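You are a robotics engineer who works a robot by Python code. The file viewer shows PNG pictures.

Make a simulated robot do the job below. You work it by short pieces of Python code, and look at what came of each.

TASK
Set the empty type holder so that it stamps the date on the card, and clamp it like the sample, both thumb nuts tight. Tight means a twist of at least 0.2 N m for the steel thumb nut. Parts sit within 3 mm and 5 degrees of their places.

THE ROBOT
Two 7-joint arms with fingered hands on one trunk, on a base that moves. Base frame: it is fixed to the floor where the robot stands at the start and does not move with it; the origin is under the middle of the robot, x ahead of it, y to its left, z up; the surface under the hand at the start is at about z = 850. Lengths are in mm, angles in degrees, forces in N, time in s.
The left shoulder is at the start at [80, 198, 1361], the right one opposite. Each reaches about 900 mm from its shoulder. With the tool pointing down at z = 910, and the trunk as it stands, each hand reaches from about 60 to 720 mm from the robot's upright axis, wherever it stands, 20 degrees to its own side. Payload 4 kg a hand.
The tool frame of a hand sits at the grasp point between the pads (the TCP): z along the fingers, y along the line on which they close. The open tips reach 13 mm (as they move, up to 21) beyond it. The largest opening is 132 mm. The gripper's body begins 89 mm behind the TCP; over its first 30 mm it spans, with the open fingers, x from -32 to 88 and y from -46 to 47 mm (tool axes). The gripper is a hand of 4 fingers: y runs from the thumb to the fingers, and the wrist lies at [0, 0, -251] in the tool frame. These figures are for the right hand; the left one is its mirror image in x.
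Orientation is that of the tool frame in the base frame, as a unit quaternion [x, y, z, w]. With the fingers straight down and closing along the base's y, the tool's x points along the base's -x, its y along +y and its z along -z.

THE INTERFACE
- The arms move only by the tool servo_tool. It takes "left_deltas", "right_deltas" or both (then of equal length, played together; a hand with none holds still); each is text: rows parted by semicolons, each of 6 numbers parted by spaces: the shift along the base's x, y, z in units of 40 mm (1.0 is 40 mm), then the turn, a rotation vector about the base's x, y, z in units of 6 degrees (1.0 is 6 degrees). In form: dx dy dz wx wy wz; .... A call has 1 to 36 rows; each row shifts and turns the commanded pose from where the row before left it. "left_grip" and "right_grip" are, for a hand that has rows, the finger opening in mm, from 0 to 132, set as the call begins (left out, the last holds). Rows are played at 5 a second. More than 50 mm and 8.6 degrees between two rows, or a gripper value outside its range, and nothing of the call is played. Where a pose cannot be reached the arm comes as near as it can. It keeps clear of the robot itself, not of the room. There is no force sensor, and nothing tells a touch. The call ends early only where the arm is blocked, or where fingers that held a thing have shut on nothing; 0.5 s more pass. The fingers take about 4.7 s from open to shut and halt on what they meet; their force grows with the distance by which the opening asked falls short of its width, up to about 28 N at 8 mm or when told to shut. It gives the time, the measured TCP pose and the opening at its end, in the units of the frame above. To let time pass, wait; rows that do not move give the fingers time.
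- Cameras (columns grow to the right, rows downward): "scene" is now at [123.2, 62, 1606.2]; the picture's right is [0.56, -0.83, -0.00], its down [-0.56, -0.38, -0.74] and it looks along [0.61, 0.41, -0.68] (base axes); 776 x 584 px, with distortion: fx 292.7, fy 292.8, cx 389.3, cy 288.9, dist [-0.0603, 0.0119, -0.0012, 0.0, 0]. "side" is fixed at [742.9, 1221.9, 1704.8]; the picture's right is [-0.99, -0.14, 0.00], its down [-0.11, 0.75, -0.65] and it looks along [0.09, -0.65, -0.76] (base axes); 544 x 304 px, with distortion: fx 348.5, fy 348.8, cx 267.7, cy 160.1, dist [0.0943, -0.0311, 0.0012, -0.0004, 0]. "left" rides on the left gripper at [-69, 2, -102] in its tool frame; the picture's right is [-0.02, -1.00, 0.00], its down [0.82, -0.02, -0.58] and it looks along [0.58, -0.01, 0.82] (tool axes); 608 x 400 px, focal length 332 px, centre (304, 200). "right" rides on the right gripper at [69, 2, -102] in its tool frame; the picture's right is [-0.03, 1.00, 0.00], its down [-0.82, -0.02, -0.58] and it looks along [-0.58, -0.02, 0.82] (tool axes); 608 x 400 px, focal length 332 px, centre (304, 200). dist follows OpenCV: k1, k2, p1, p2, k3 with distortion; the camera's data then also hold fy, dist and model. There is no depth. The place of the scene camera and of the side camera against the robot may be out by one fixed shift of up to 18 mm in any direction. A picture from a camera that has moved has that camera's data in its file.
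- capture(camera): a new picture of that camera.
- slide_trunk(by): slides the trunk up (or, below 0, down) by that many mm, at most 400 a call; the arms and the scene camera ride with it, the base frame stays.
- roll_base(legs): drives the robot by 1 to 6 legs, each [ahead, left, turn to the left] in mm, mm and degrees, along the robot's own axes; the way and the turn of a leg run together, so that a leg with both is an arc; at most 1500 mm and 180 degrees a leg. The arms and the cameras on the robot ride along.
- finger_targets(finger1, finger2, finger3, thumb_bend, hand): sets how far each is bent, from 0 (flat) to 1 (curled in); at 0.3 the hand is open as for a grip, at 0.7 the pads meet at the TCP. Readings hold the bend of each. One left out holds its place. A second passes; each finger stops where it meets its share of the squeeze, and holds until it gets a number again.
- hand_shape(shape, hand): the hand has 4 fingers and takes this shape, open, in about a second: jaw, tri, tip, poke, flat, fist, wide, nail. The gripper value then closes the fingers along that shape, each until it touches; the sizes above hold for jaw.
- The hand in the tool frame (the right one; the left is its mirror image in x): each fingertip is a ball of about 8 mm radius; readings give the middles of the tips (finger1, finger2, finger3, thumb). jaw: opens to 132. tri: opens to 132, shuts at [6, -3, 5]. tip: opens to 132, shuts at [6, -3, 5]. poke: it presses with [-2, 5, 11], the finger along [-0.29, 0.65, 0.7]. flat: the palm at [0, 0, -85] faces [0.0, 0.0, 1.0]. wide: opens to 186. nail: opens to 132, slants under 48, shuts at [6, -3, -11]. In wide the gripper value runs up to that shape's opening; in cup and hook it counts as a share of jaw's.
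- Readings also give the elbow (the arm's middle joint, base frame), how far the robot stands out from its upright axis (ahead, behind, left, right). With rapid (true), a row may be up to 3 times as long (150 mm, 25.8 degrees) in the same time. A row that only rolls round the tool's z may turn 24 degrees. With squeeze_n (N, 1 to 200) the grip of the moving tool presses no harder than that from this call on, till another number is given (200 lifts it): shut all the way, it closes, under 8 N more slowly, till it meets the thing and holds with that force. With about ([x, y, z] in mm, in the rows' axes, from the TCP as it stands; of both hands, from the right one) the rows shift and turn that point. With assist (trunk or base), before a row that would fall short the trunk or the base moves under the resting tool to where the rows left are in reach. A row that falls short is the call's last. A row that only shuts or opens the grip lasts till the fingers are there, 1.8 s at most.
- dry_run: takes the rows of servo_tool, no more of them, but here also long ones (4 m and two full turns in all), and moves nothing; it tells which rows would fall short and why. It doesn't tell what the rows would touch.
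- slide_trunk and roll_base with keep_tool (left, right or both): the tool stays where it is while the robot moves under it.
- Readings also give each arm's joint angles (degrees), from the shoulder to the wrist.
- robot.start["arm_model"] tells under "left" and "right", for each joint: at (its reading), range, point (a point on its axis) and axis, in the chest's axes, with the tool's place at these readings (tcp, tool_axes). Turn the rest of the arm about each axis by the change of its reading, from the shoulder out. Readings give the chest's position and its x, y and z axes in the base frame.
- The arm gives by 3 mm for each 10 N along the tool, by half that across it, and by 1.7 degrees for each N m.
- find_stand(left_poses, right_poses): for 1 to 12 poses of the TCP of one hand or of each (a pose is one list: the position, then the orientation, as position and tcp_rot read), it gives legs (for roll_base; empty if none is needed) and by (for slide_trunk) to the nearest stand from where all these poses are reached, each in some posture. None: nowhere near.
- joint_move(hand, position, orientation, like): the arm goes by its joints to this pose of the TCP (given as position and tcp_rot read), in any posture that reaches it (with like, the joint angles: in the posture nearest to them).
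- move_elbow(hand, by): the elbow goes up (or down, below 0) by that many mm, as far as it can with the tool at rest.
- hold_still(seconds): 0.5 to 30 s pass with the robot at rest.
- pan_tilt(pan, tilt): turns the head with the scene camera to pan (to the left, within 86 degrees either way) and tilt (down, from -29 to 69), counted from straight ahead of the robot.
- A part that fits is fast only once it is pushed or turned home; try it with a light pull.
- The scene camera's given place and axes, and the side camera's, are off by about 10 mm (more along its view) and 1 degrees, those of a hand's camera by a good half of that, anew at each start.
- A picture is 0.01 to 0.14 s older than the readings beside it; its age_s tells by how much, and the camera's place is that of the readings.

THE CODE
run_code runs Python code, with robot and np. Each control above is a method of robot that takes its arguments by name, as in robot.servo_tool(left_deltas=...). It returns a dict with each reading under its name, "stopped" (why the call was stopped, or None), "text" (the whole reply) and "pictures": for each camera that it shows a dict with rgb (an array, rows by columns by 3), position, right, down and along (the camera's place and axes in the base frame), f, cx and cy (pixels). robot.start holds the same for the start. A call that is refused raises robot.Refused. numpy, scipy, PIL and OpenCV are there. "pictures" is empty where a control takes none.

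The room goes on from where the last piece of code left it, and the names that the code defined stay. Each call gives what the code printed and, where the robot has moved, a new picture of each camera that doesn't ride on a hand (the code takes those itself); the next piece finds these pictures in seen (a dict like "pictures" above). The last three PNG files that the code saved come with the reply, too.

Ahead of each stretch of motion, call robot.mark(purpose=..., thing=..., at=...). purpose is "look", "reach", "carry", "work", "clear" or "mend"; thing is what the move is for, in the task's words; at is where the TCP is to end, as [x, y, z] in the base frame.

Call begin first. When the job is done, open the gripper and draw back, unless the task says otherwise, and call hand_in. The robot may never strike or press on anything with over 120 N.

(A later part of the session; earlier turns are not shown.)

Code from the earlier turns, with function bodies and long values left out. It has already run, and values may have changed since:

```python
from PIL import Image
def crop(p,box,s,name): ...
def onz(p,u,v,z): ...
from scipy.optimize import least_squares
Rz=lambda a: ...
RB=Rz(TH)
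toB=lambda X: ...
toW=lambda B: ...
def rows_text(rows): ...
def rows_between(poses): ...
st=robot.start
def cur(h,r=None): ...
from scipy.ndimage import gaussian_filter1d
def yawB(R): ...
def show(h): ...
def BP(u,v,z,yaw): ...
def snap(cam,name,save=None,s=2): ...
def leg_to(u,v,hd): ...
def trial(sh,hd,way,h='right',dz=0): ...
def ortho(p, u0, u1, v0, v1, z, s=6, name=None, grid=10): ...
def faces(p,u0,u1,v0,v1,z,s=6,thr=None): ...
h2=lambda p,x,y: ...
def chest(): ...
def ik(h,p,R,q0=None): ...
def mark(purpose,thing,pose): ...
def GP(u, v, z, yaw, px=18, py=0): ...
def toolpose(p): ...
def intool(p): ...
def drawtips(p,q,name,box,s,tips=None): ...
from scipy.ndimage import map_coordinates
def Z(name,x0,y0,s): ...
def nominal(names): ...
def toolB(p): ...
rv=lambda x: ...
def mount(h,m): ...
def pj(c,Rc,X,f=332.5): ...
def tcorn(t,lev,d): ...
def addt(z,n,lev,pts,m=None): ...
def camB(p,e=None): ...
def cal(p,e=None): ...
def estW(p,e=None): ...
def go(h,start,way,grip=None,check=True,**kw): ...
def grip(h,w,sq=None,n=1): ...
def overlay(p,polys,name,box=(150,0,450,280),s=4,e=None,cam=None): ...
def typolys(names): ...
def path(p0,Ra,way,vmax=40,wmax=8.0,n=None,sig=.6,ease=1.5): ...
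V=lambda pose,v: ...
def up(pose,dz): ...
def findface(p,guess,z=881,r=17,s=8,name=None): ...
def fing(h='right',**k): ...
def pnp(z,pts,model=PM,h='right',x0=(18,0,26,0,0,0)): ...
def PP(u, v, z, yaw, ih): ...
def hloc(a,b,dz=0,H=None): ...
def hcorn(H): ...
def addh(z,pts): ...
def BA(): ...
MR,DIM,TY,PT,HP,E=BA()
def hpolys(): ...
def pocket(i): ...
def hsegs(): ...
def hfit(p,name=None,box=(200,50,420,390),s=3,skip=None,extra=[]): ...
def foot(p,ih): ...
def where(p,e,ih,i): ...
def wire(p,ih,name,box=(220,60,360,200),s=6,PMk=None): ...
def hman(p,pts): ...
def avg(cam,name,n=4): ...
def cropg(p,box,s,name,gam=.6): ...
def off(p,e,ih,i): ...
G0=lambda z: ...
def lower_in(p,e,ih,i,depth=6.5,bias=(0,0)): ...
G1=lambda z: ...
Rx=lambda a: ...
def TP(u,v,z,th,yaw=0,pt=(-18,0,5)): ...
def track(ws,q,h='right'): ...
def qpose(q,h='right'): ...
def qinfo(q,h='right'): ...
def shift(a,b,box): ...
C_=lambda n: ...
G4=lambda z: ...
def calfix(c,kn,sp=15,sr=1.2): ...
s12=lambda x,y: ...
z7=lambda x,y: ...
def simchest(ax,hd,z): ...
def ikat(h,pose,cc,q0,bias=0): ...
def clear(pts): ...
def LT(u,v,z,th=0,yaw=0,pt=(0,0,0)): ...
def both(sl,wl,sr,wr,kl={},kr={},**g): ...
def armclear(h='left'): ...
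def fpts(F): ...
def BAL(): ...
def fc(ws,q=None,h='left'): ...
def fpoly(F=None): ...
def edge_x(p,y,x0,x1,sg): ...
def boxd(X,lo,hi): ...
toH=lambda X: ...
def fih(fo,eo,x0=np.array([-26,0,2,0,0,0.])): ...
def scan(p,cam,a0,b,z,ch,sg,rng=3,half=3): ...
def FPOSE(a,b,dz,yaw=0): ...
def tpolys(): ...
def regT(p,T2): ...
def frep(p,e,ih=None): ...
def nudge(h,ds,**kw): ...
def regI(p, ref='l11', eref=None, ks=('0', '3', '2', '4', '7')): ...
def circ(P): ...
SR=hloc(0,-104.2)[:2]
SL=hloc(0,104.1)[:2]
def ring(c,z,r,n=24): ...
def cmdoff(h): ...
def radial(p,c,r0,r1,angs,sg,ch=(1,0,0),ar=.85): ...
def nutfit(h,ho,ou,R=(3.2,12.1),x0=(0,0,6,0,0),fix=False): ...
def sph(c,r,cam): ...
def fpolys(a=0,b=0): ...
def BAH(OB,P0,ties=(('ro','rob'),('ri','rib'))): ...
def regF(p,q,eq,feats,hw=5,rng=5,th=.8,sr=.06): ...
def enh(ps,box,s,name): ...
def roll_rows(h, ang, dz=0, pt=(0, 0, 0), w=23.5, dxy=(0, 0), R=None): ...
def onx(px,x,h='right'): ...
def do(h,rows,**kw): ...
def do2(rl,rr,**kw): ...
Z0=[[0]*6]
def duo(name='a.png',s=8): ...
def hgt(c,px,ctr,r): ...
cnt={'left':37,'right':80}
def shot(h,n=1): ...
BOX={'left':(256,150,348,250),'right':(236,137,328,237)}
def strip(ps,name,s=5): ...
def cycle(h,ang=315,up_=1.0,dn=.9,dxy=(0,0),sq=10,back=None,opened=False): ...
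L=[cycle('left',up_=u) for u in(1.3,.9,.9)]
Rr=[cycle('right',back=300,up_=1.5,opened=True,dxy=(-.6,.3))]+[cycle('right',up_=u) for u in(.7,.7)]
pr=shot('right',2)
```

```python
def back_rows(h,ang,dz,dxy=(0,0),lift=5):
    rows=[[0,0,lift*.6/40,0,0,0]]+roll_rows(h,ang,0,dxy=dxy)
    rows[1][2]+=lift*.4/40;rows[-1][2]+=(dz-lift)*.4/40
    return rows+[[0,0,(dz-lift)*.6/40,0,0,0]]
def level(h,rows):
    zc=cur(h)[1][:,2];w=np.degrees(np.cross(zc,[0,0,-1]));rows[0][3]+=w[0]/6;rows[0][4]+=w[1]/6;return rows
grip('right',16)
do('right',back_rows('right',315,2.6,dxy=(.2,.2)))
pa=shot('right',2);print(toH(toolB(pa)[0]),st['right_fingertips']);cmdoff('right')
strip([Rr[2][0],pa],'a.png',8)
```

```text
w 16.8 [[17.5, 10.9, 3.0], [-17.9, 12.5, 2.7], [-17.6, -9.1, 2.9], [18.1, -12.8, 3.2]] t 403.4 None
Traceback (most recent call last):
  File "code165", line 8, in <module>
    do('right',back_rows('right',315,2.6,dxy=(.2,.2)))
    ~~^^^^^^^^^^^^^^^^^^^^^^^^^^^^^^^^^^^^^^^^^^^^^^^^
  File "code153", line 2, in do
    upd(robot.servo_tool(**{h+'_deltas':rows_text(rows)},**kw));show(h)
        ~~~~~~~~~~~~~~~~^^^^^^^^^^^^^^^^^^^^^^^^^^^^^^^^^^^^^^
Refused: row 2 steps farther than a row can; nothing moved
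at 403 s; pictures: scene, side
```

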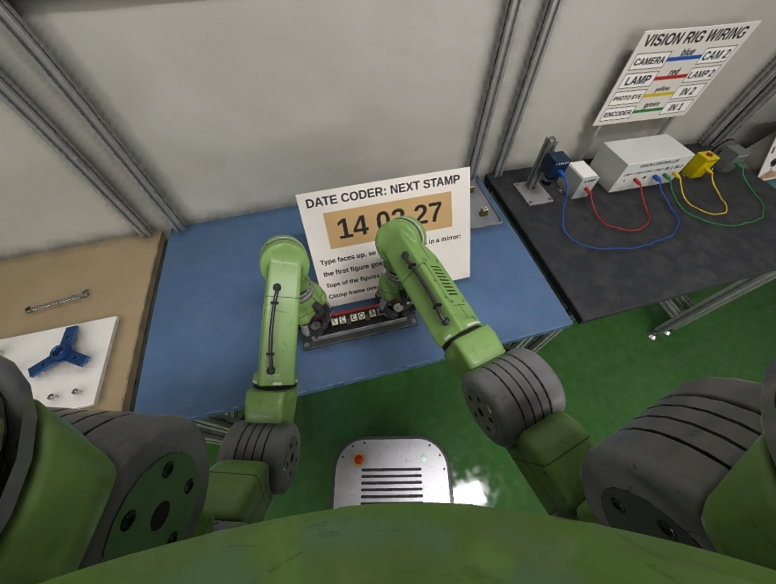

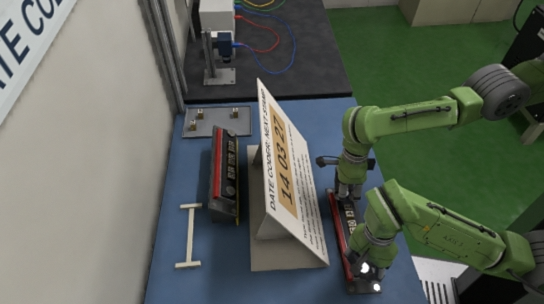

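```python
def back_rows(h,ang,dz,dxy=(0,0),lift=6):
    d=RB@np.array([*dxy,0.])
    return [[0,0,lift*.6/40,0,0,0],[d[0]/40,d[1]/40,lift*.4/40,0,0,6/6]]+roll_rows(h,ang-12,0)+[[0,0,(dz-lift)*.6/40,0,0,6/6],[0,0,(dz-lift)*.4/40,0,0,0]]
do('right',back_rows('right',315,3.6,dxy=(.2,.2),lift=8))
pa=shot('right',2);print(toH(toolB(pa)[0]),st['right_fingertips']);cmdoff('right')
strip([Rr[2][0],pa],'a.png',8)
overlay(pa,fpolys()+tpolys(),'b.png',(150,20,430,320),4)
```

```text
right B [150.9 458.4 902.4] yaw 129.5 z-axis [-0.011, -0.01, -1.0] w 16.3 q [-25.2, -7.5, 53.0, 64.7, 56.2, -143.8, -151.6] t 407.7 stop None
[  -1.5 -104.4   24.5] [[18.3, 16.4, 5.1], [-17.7, 15.8, 4.5], [-17.1, -15.2, 4.9], [17.8, -16.2, 5.5]]
commanded - measured [ 1.1  0.8 -0.4]
at 408 s; pictures: scene, side, a.png, b.png
```

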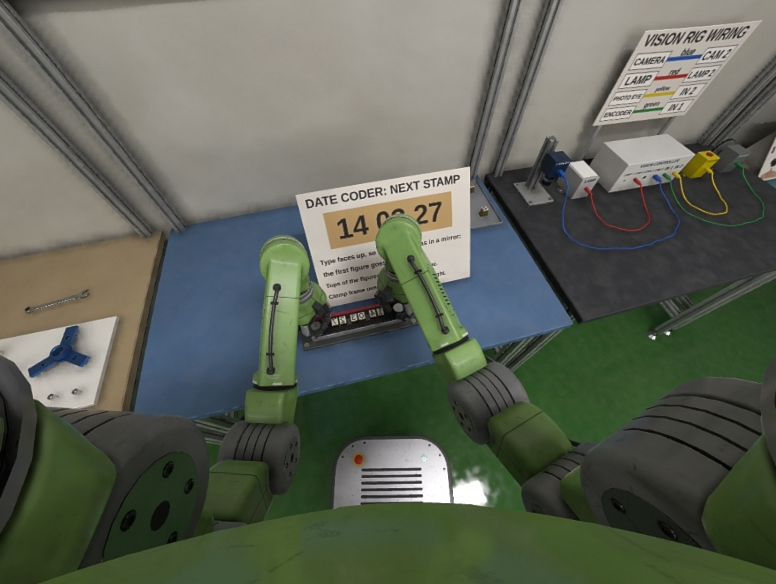

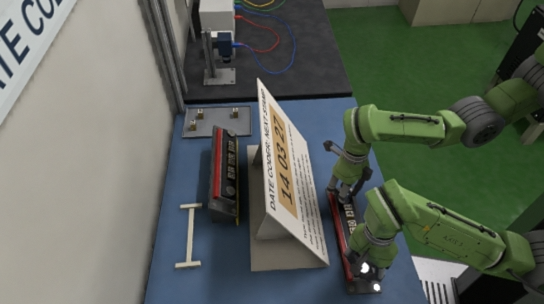

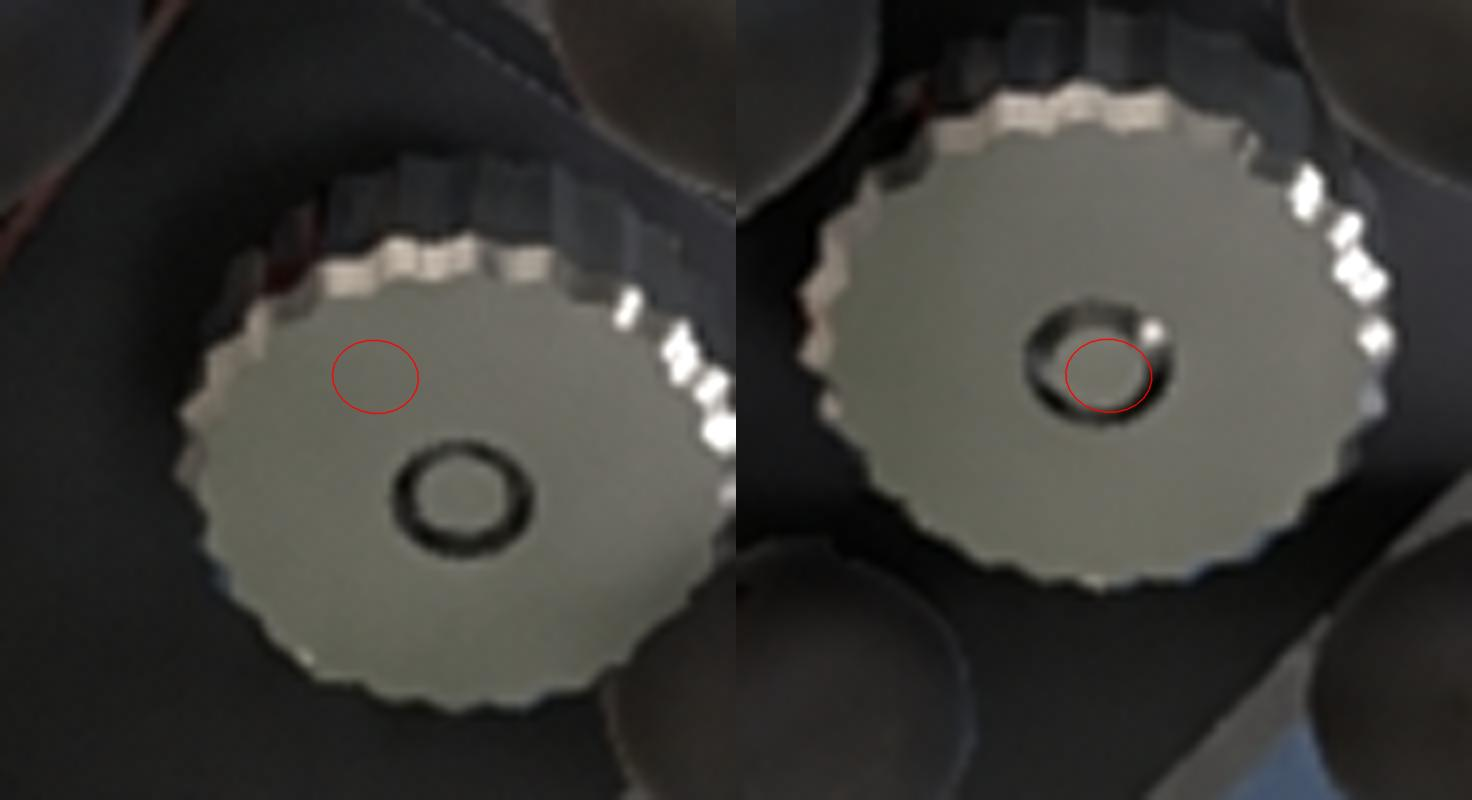

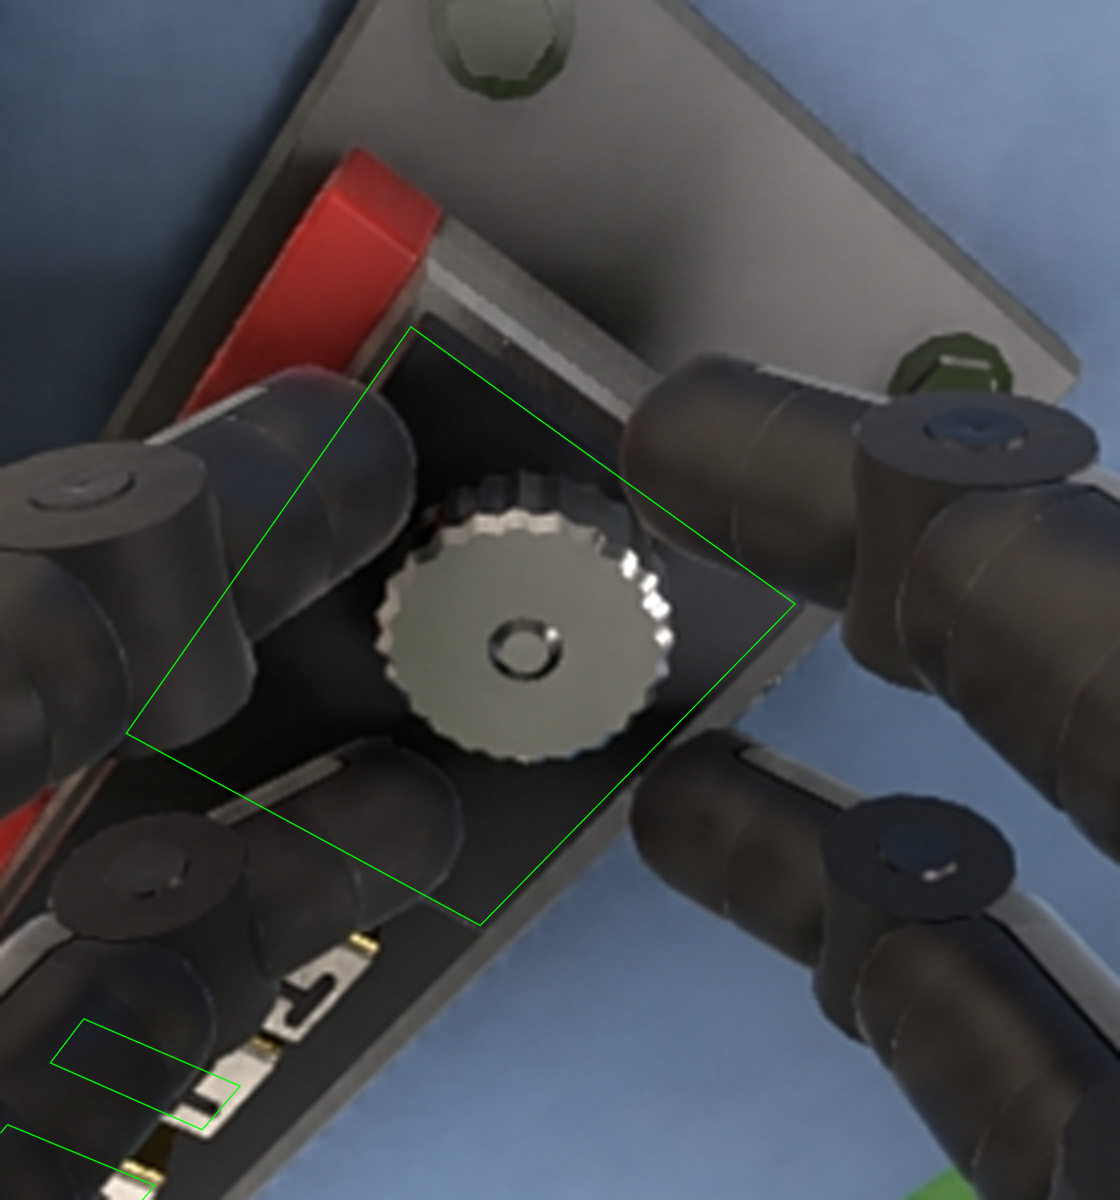

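```python
w=RB@np.degrees(np.cross([-.007,-.008,-1],[0,0,-1]));d=RB@np.array([.4,.3,.4])
do('right',[[*(d/40),w[0]/6,w[1]/6,0]]+Z0*2,right_grip=0,squeeze_n=10)
pb=shot('right');print(st['right_fingertips'])
do('right',roll_rows('right',-315,-.2));pc=shot('right');print(st['right_fingertips'],toH(toolB(pc)[0]));cmdoff('right')
strip([pb,pc],'a.png',8)
```

```text
right B [151.7 457.9 903.2] yaw 129.5 z-axis [0.001, -0.006, -1.0] w 0.0 q [-25.2, -7.8, 52.9, 65.4, 56.0, -143.2, -152.0] t 409.4 stop None
[[18.4, 6.0, 3.8], [-18.1, 6.2, 4.0], [-18.3, -6.0, 3.8], [19.4, -5.3, 3.8]]
right B [153.4 459.6 903. ] yaw 173.9 z-axis [-0.001, 0.004, -1.0] w 0.0 q [-24.8, -20.0, 96.7, 15.7, 37.1, -112.7, 143.8] t 412.9 stop None
[[18.2, 4.1, 3.6], [-18.1, 6.2, 4.0], [-17.9, -5.1, 4.2], [17.5, -7.2, 4.7]] [   0.3 -103.4   25.9]
commanded - measured [-0.9 -0.4  0.1]
at 413 s; pictures: scene, side, a.png
```

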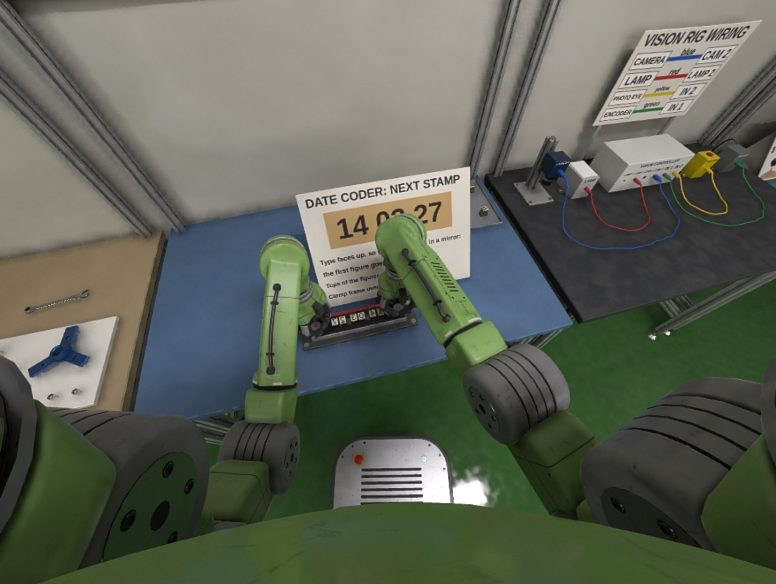

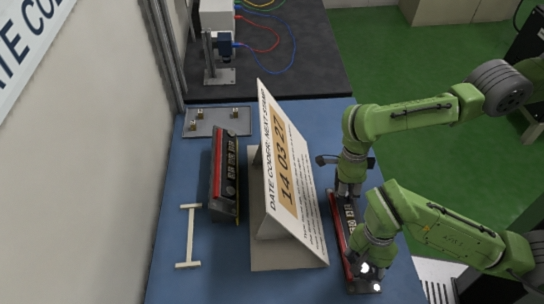

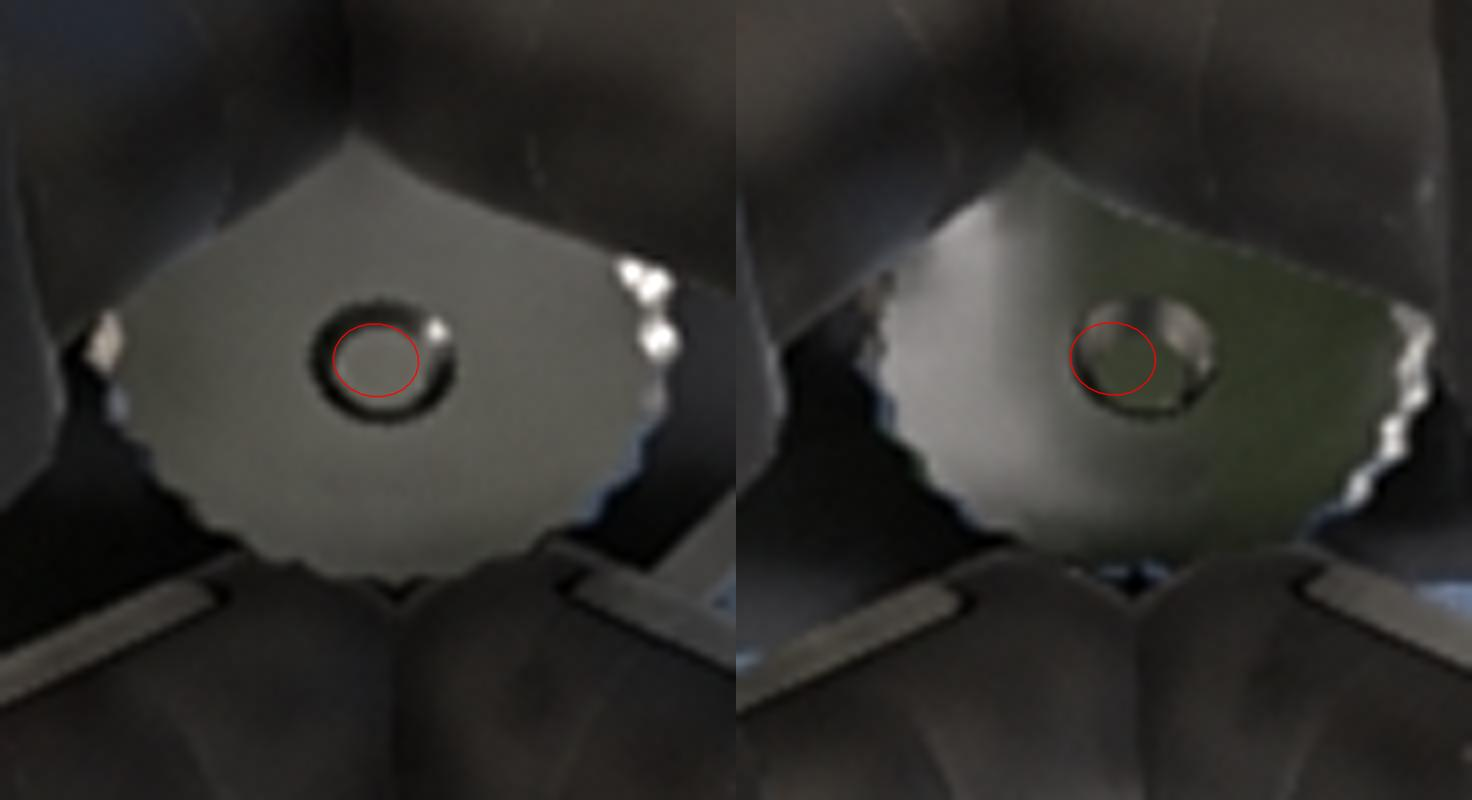

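```python
def cycle(h,ang=315,dz=0,dn=0,dxy=(0,0),sq=10,back=None):
    grip(h,16)
    do(h,back_rows(h,back or ang,dz,dxy));assert st['stopped'] is None
    a=shot(h);T_=np.array(st[h+'_fingertips']);print(toH(toolB(a)[0]));assert abs(abs(T_[:,1])-16).max()<2.5,T_
    grip(h,0,sq);b=shot(h)
    do(h,roll_rows(h,-ang,-dn));assert st['stopped'] is None
    c=shot(h);print(st[h+'_fingertips'],toH(toolB(c)[0]));cmdoff(h)
    return a,b,c
mark('work','thumb nut at the left',BP(*SL,901,0))
l4=cycle('left',dz=.5,dn=.2,dxy=(0,-.4));strip(l4,'a.png')
```

```text
w 15.6 [[-18.6, 16.2, 4.9], [18.3, 15.9, 5.1], [18.0, -15.9, 5.0], [-19.1, -16.0, 4.7]] t 413.9 None
left B [154.4 667.6 902. ] yaw -0.3 z-axis [-0.004, -0.002, -1.0] w 15.7 q [-2.6, -43.5, 88.7, 57.0, 46.0, -128.3, 152.2] t 417.8 stop None
[ -1.6 103.8  24. ]
w 0.0 [[-18.6, 8.1, 4.4], [18.9, 7.1, 5.3], [18.8, -5.5, 4.5], [-19.1, -5.9, 4.8]] t 418.9 None
left B [154.1 668.  902. ] yaw 44.4 z-axis [0.0, 0.0, -1.0] w 0.0 q [-2.5, -20.7, 46.0, 91.4, 69.4, -158.7, -139.7] t 422.4 stop None
[[-17.7, 6.2, 4.0], [17.7, 0.9, 1.5], [18.3, -7.5, 6.6], [-19.2, -2.1, 4.1]] [ -2.4 104.9  24.8]
commanded - measured [ 0.3  0.4 -1. ]
at 422 s; pictures: scene, side, a.png
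```

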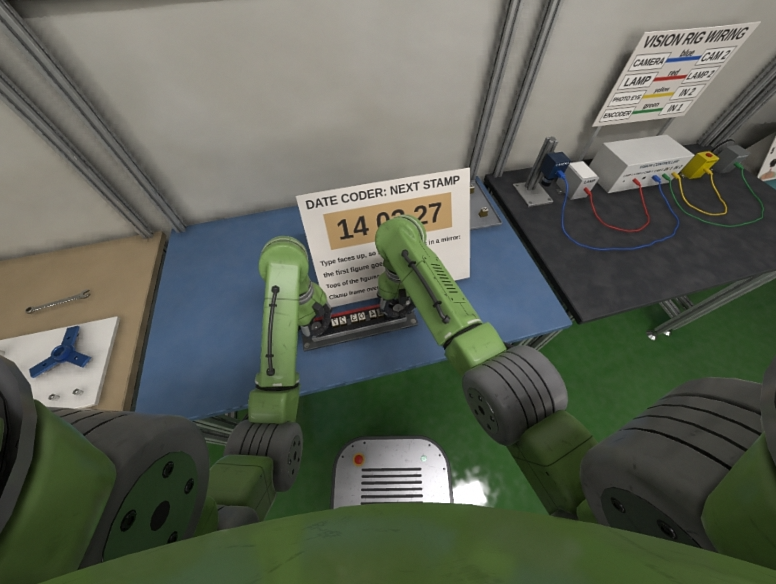

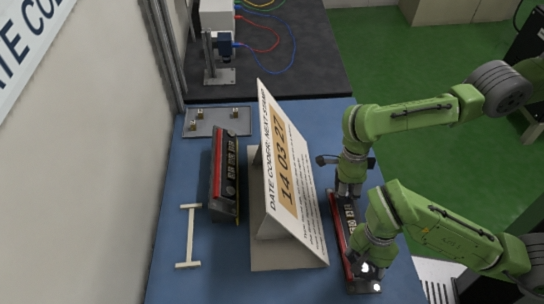

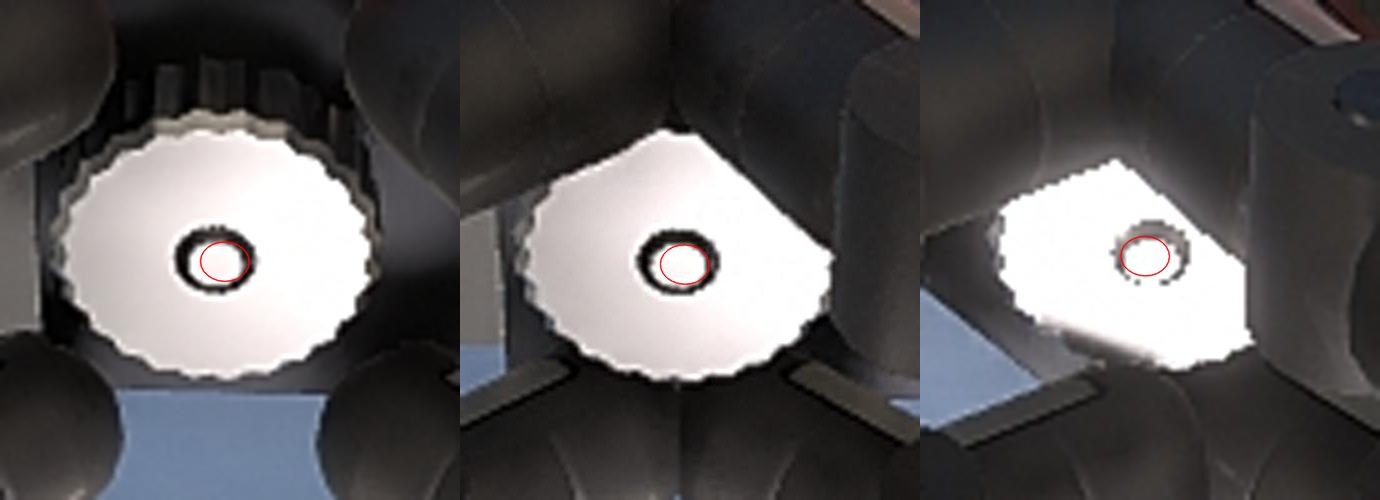

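```python
def to_pinch(h,p,stud_px,S,yaw0,yaw1,px,dz):
    s_=toB(onz(cal(p),*stud_px,896.2));print('stud seen at',toH(s_))
    s0=estW(p,np.array([*(S-s_[:2]),0,0,0,0]));ang=yaw1-yaw0-24
    a=[s0,up(s0,5),up(s0,12)];s1=(a[-1][0],Rz(ang)@s0[1])
    rows=rows_between(a)+roll_rows(h,ang)+rows_between(path(*s1,[V(GP(*S,HP[2]+dz+11,yaw1,px),8),V(GP(*S,HP[2]+dz,yaw1,px),3.5)],sig=.3,ease=1))
    t=robot.dry_run(**{h+'_deltas':rows_text(rows)})['text'];assert t.startswith('every'),t
    do(h,rows,**{h+'_grip':34});cmdoff(h)
    return shot(h,2)
PB={'right':(225,85,335,195),'left':(250,105,360,215)}
def pstrip(ps,name,s=6):
    ims=[]
    for p in ps:
        t,R=toolB(p);c=t+R@[18 if p['cam']=='right' else -18,0,5];q=dict(p);q['rgb']=(255*(p['rgb']/255.)**.7).astype(np.uint8)
        overlay(q,[(ring(c,896.2,1.9),(255,0,0))],'tmp.jpg',PB[p['cam']],s);ims.append(np.array(Image.open('tmp.jpg')))
    Image.fromarray(np.hstack(ims)).save(name)
pr=shot('right',2);print(shift(pc,pr,(272,168,304,196)))
mark('work','thumb nut at the right',GP(*SR,901,-90,18))
q0=to_pinch('right',pr,(236+(1142-736+.5)/8-.5,137+371.5/8-.5),SR,-186,-25,18,23.4)
print(toH(toolB(q0)[0]),st['right_fingertips']);pstrip([q0],'a.png',9)
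overlay(q0,fpolys()+tpolys(),'b.png',(100,0,460,300),3)
```

```text
[1.07, -0.95, 0.94]
stud seen at [  -1.9 -103.5   18.8]
right B [168.7 451.6 900.4] yaw -24.6 z-axis [-0.007, 0.004, -1.0] w 33.9 q [-23.3, -11.4, 70.9, 42.8, 46.6, -128.8, -9.6] t 426.4 stop None
commanded - measured [-1.  -0.7 -1.2]
[  14.9 -111.9   23. ] [[17.5, 24.6, 5.3], [-17.3, 25.1, 6.1], [-18.3, -25.8, 5.4], [17.7, -25.0, 4.9]]
at 426 s; pictures: scene, side, a.png, b.png
```

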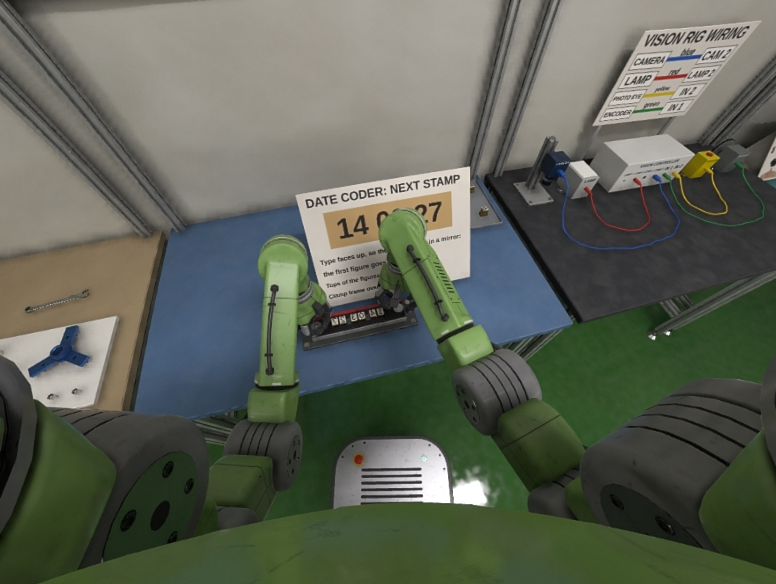

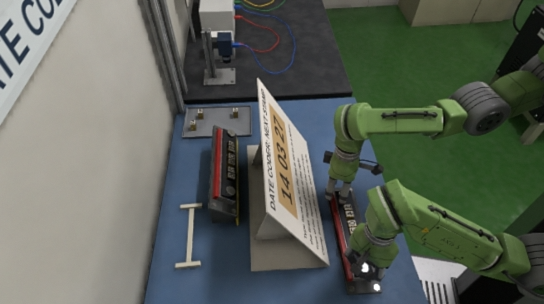

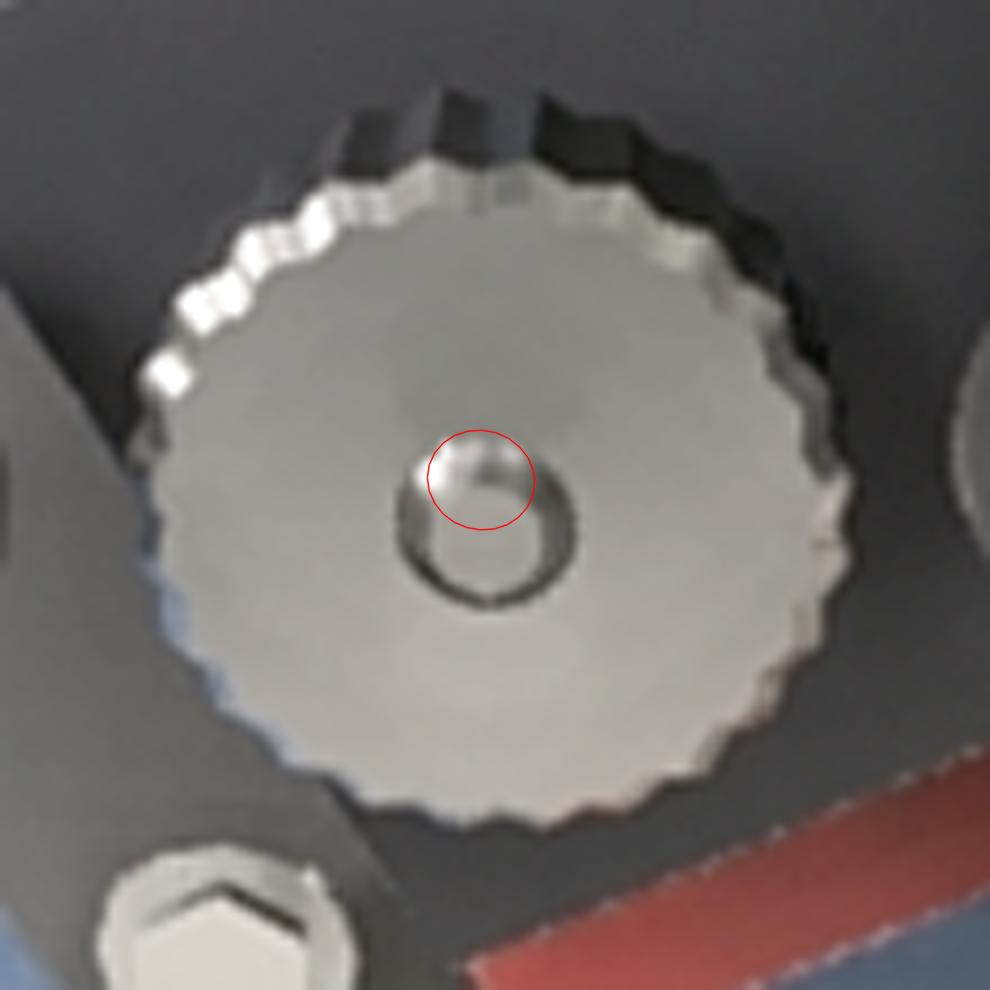

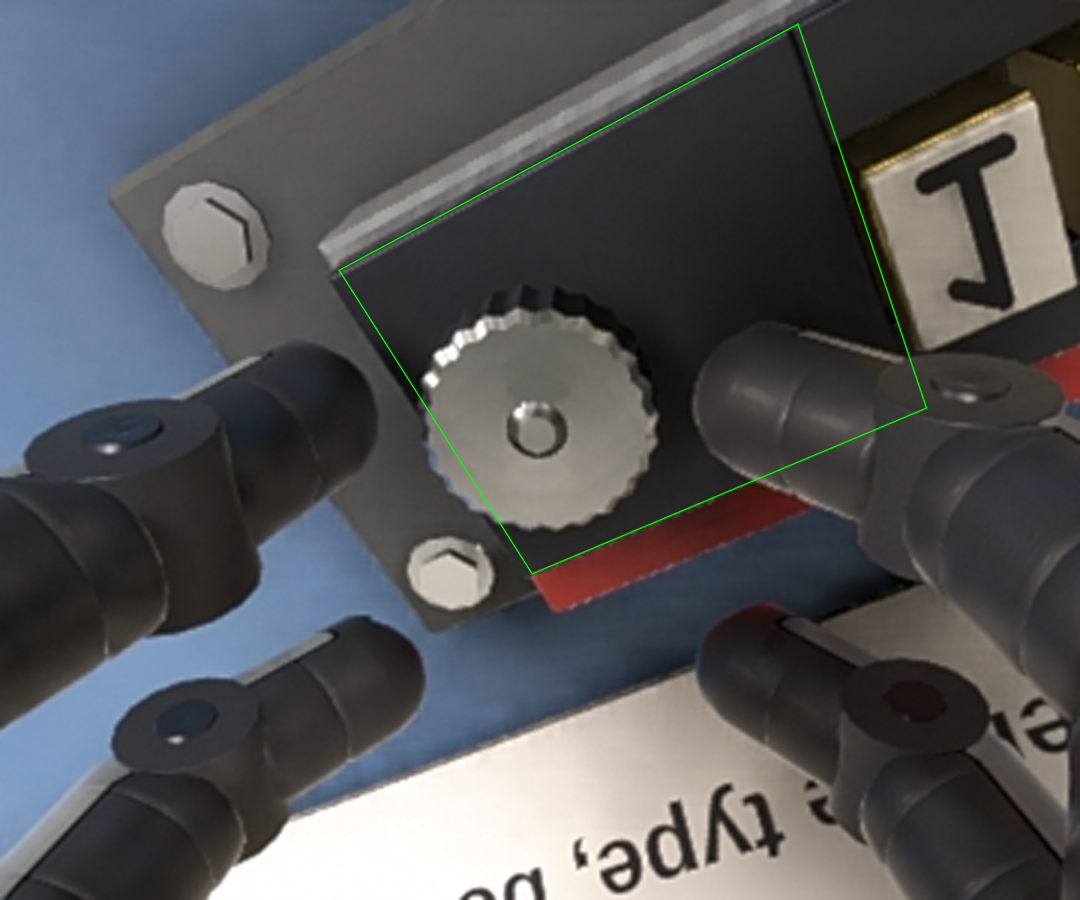

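```python
z=Z('q',225,85,9);t,R=toolB(q0);s_=toB(onz(cal(q0),*z(487,541)[1:],896.2));dd=s_-(t+R@[18,0,5]);print(dd)
d=RB@np.array([dd[0]*1.05,dd[1]*1.05,1.0])
do('right',[[*(d/40),0,0,0]],right_grip=31)
grip('right',0,200)
q1=shot('right',2);print(toH(toolB(q1)[0]));cmdoff('right');pstrip([q1],'a.png',9);crop(q1,(100,0,460,300),3,'b.png')
```

```text
[ 2.2 -0.9  0.7]
right B [169.2 450.  900.2] yaw -24.8 z-axis [-0.006, 0.002, -1.0] w 28.6 q [-23.2, -11.0, 70.8, 42.6, 46.5, -128.8, -9.6] t 427.1 stop None
w 14.1 [[18.0, 18.7, 5.0], [-19.1, 3.7, 3.7], [-17.6, -5.3, 2.8], [18.0, -17.0, 4.0]] t 429.0 None
[  16.  -114.    22.7]
commanded - measured [ 0.  -0.7  0.1]
at 429 s; pictures: scene, side, a.png, b.png
```

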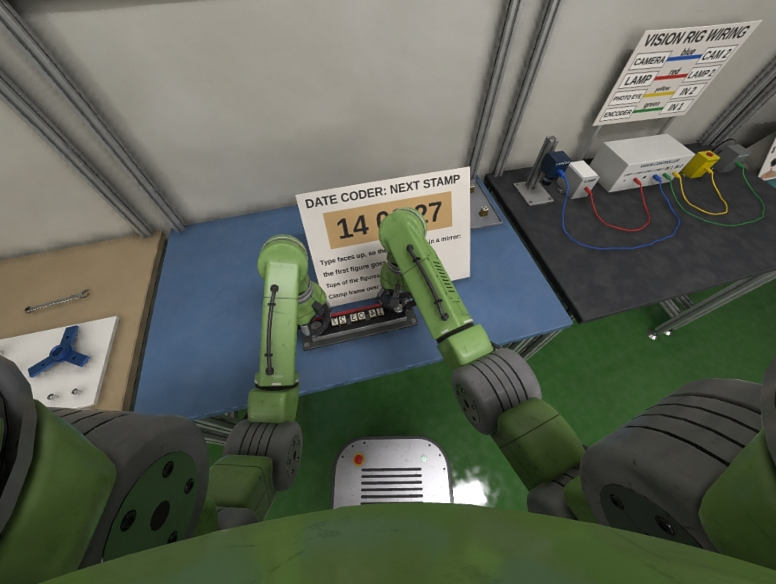

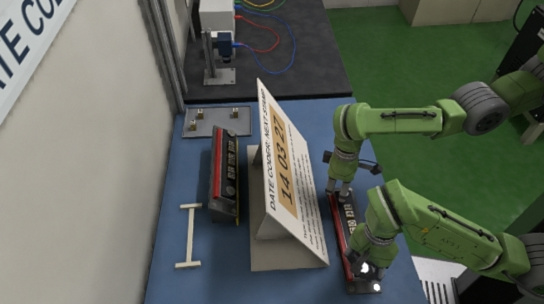

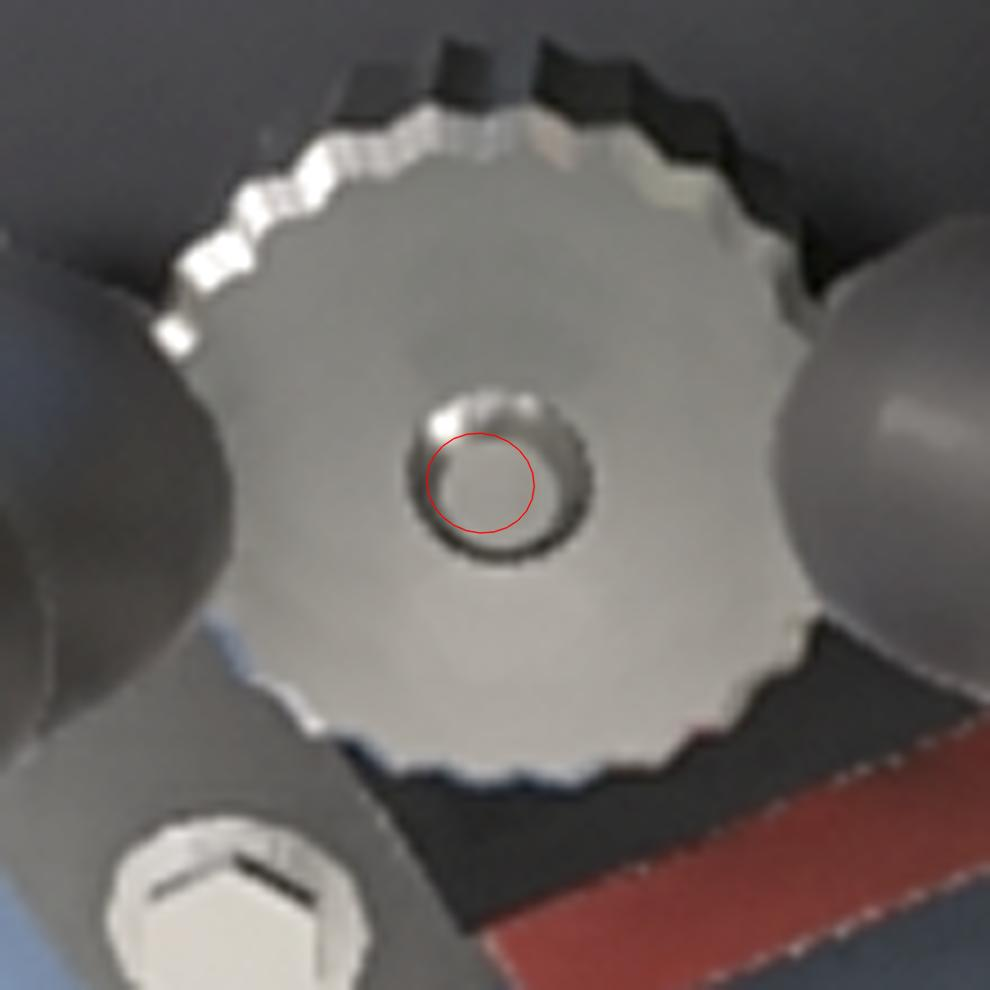

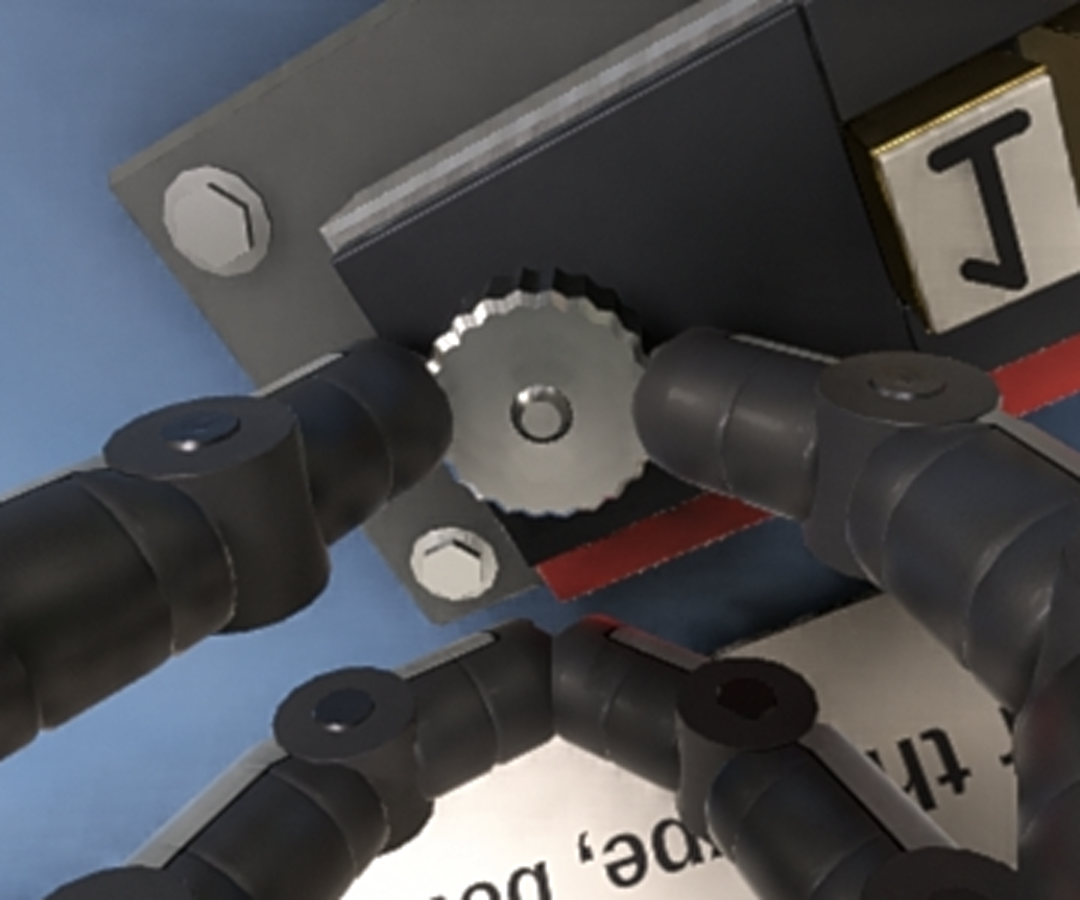

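```python
def knurl(p,c0=None,zt=894.7,span=50):
    # centre and tooth phase (bench angle, mod 15) of the nut from its far rim
    t,R=toolB(p);cam=camB(p);c=np.array(c0 if c0 is not None else (t+R@[18 if p['cam']=='right' else -18,0,5])[:2]);g=p['rgb'].astype(float).mean(2)
    def rim(c,an,r0,r1,sg):
        rs=np.arange(r0,r1,.04);X=np.stack([c[0]+np.outer(np.cos(an),rs),c[1]+np.outer(np.sin(an),rs),np.full((len(an),len(rs)),zt)],-1);px=pj(*cam,X.reshape(-1,3))
        m=gaussian_filter1d(map_coordinates(g,[px[:,1],px[:,0]],order=3).reshape(len(an),-1),3,axis=1);return rs[(sg*np.gradient(m,axis=1))[:,3:-3].argmax(1)+3]
    a0=np.arctan2(*(c-cam[0][:2])[::-1]);an=a0+np.radians(np.arange(-span,span,.7))
    r=rim(c,an,10.3,14.8,-1);P=c+r[:,None]*np.c_[np.cos(an),np.sin(an)]
    def f(x):
        D=P-x[:2];th=np.arctan2(D[:,1],D[:,0]);return np.linalg.norm(D,axis=1)-12.3-x[2]*np.cos(24*th)-x[3]*np.sin(24*th)
    s=least_squares(f,[*c,0,0],loss='soft_l1',f_scale=.2);x=s.x;ph=np.degrees(np.arctan2(x[3],x[2]))/24%15
    print('centre',np.round(toH([*x[:2],0])[:2],2),'amp %.2f phase %.1f rms %.2f yaw %.2f'%(np.hypot(*x[2:]),ph,np.sqrt(np.mean(s.fun**2)),yawB(RB@R)));return ph
knurl(q0,s_[:2]);knurl(q1)
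NP={'right':np.array([17.8,.6,0])}
do('right',roll_rows('right',-37.5,.7,NP['right'],w=7))
q2=shot('right',2);print(toH(toolB(q2)[0]),st['right_fingertips']);cmdoff('right');knurl(q2);pstrip([q1,q2],'a.png',7)
```

```text
centre [   0.6 -105.6] amp 0.23 phase 10.1 rms 0.16 yaw -24.70
centre [   0.3 -106.5] amp 0.19 phase 11.9 rms 0.16 yaw -24.77
right B [160.6 442.3 900.3] yaw -62.1 z-axis [0.0, 0.0, -1.0] w 14.9 q [-22.4, -15.8, 77.9, 38.4, 43.9, -125.1, 24.5] t 430.8 stop None
[   7.6 -121.2   22.8] [[17.9, 16.1, 4.2], [-19.1, 3.7, 3.7], [-17.6, -5.3, 2.8], [18.0, -17.0, 4.0]]
commanded - measured [ 1.3 -0.2  0.6]
centre [  -0.6 -105.6] amp 0.22 phase 9.9 rms 0.22 yaw -62.10
at 431 s; pictures: scene, side, a.png
```

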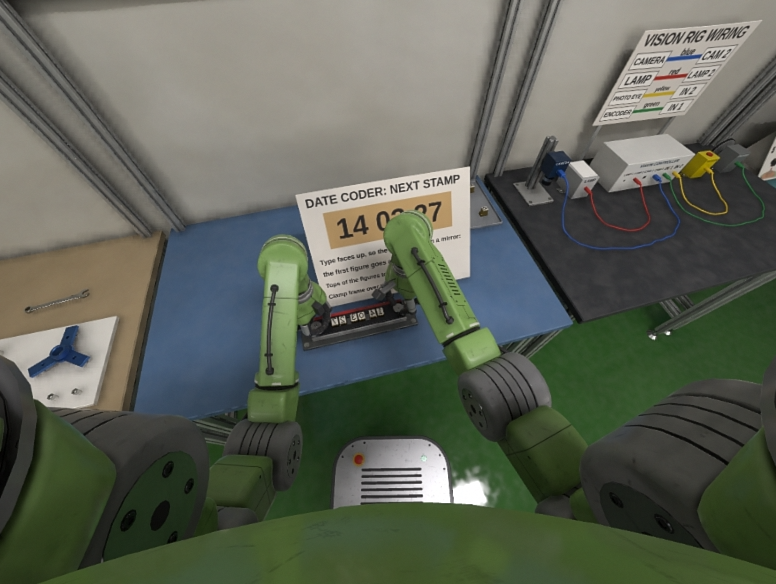

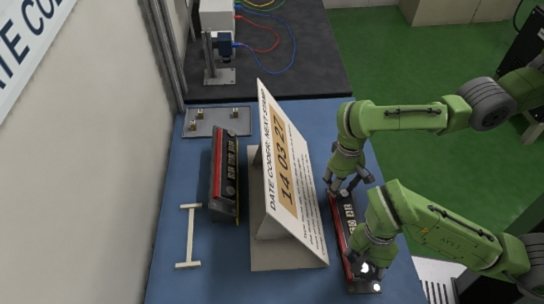

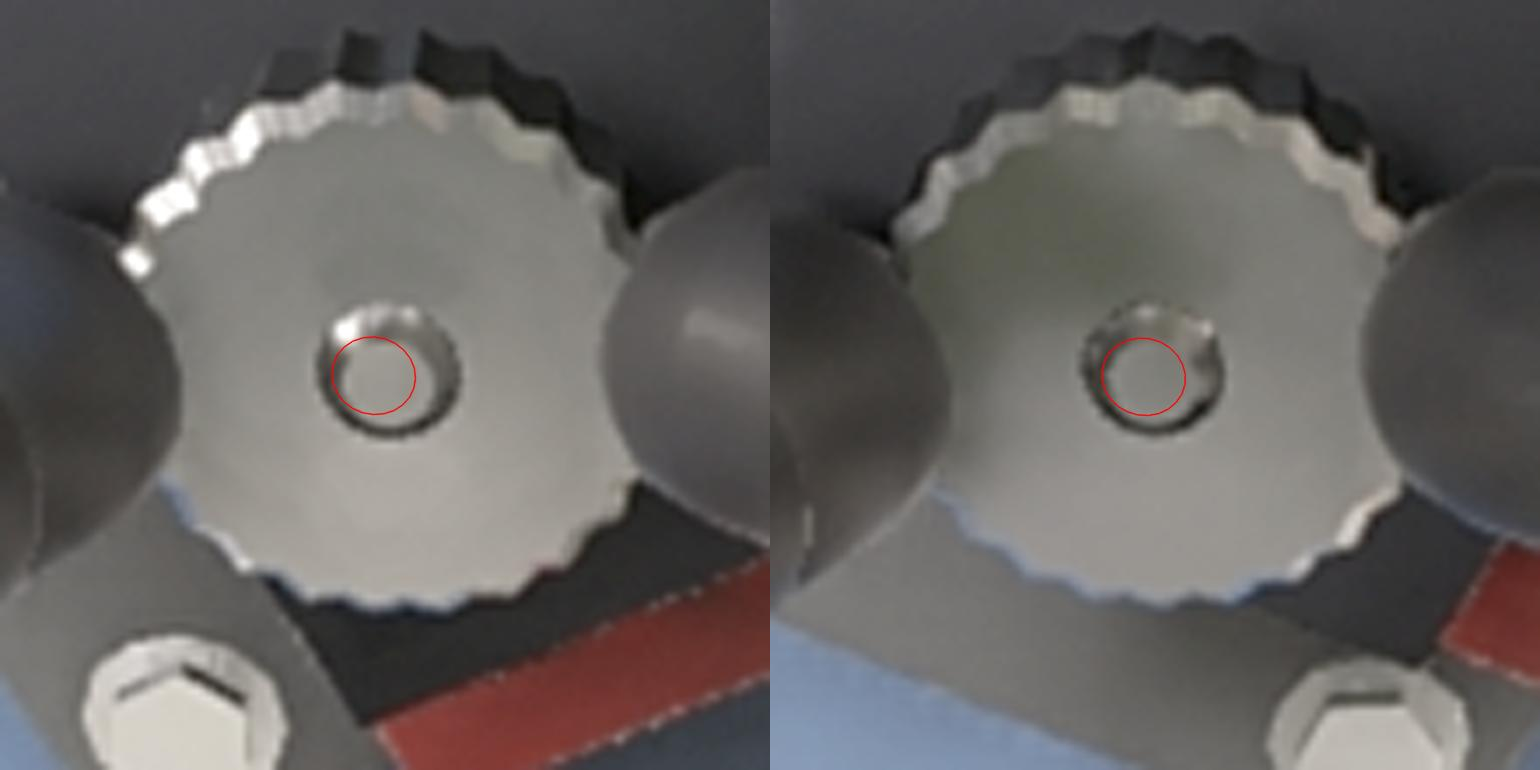

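```python
do('right',roll_rows('right',-11,0,NP['right'],w=5))
q3=shot('right',2);print(toH(toolB(q3)[0]),st['right_fingertips']);cmdoff('right');knurl(q3);pstrip([q2,q3],'a.png',7)
```

```text
right B [157.6 440.6 900.1] yaw -72.8 z-axis [-0.001, -0.001, -1.0] w 14.9 q [-22.3, -17.1, 79.9, 37.0, 43.3, -124.2, 34.5] t 431.8 stop None
[   4.6 -122.9   22.6] [[17.9, 16.1, 4.2], [-19.1, 3.7, 3.7], [-17.6, -5.3, 2.8], [18.0, -17.0, 4.0]]
commanded - measured [1.3 0.3 0.8]
centre [  -0.2 -105.8] amp 0.23 phase 14.7 rms 0.11 yaw -72.80
at 432 s; pictures: scene, side, a.png
```

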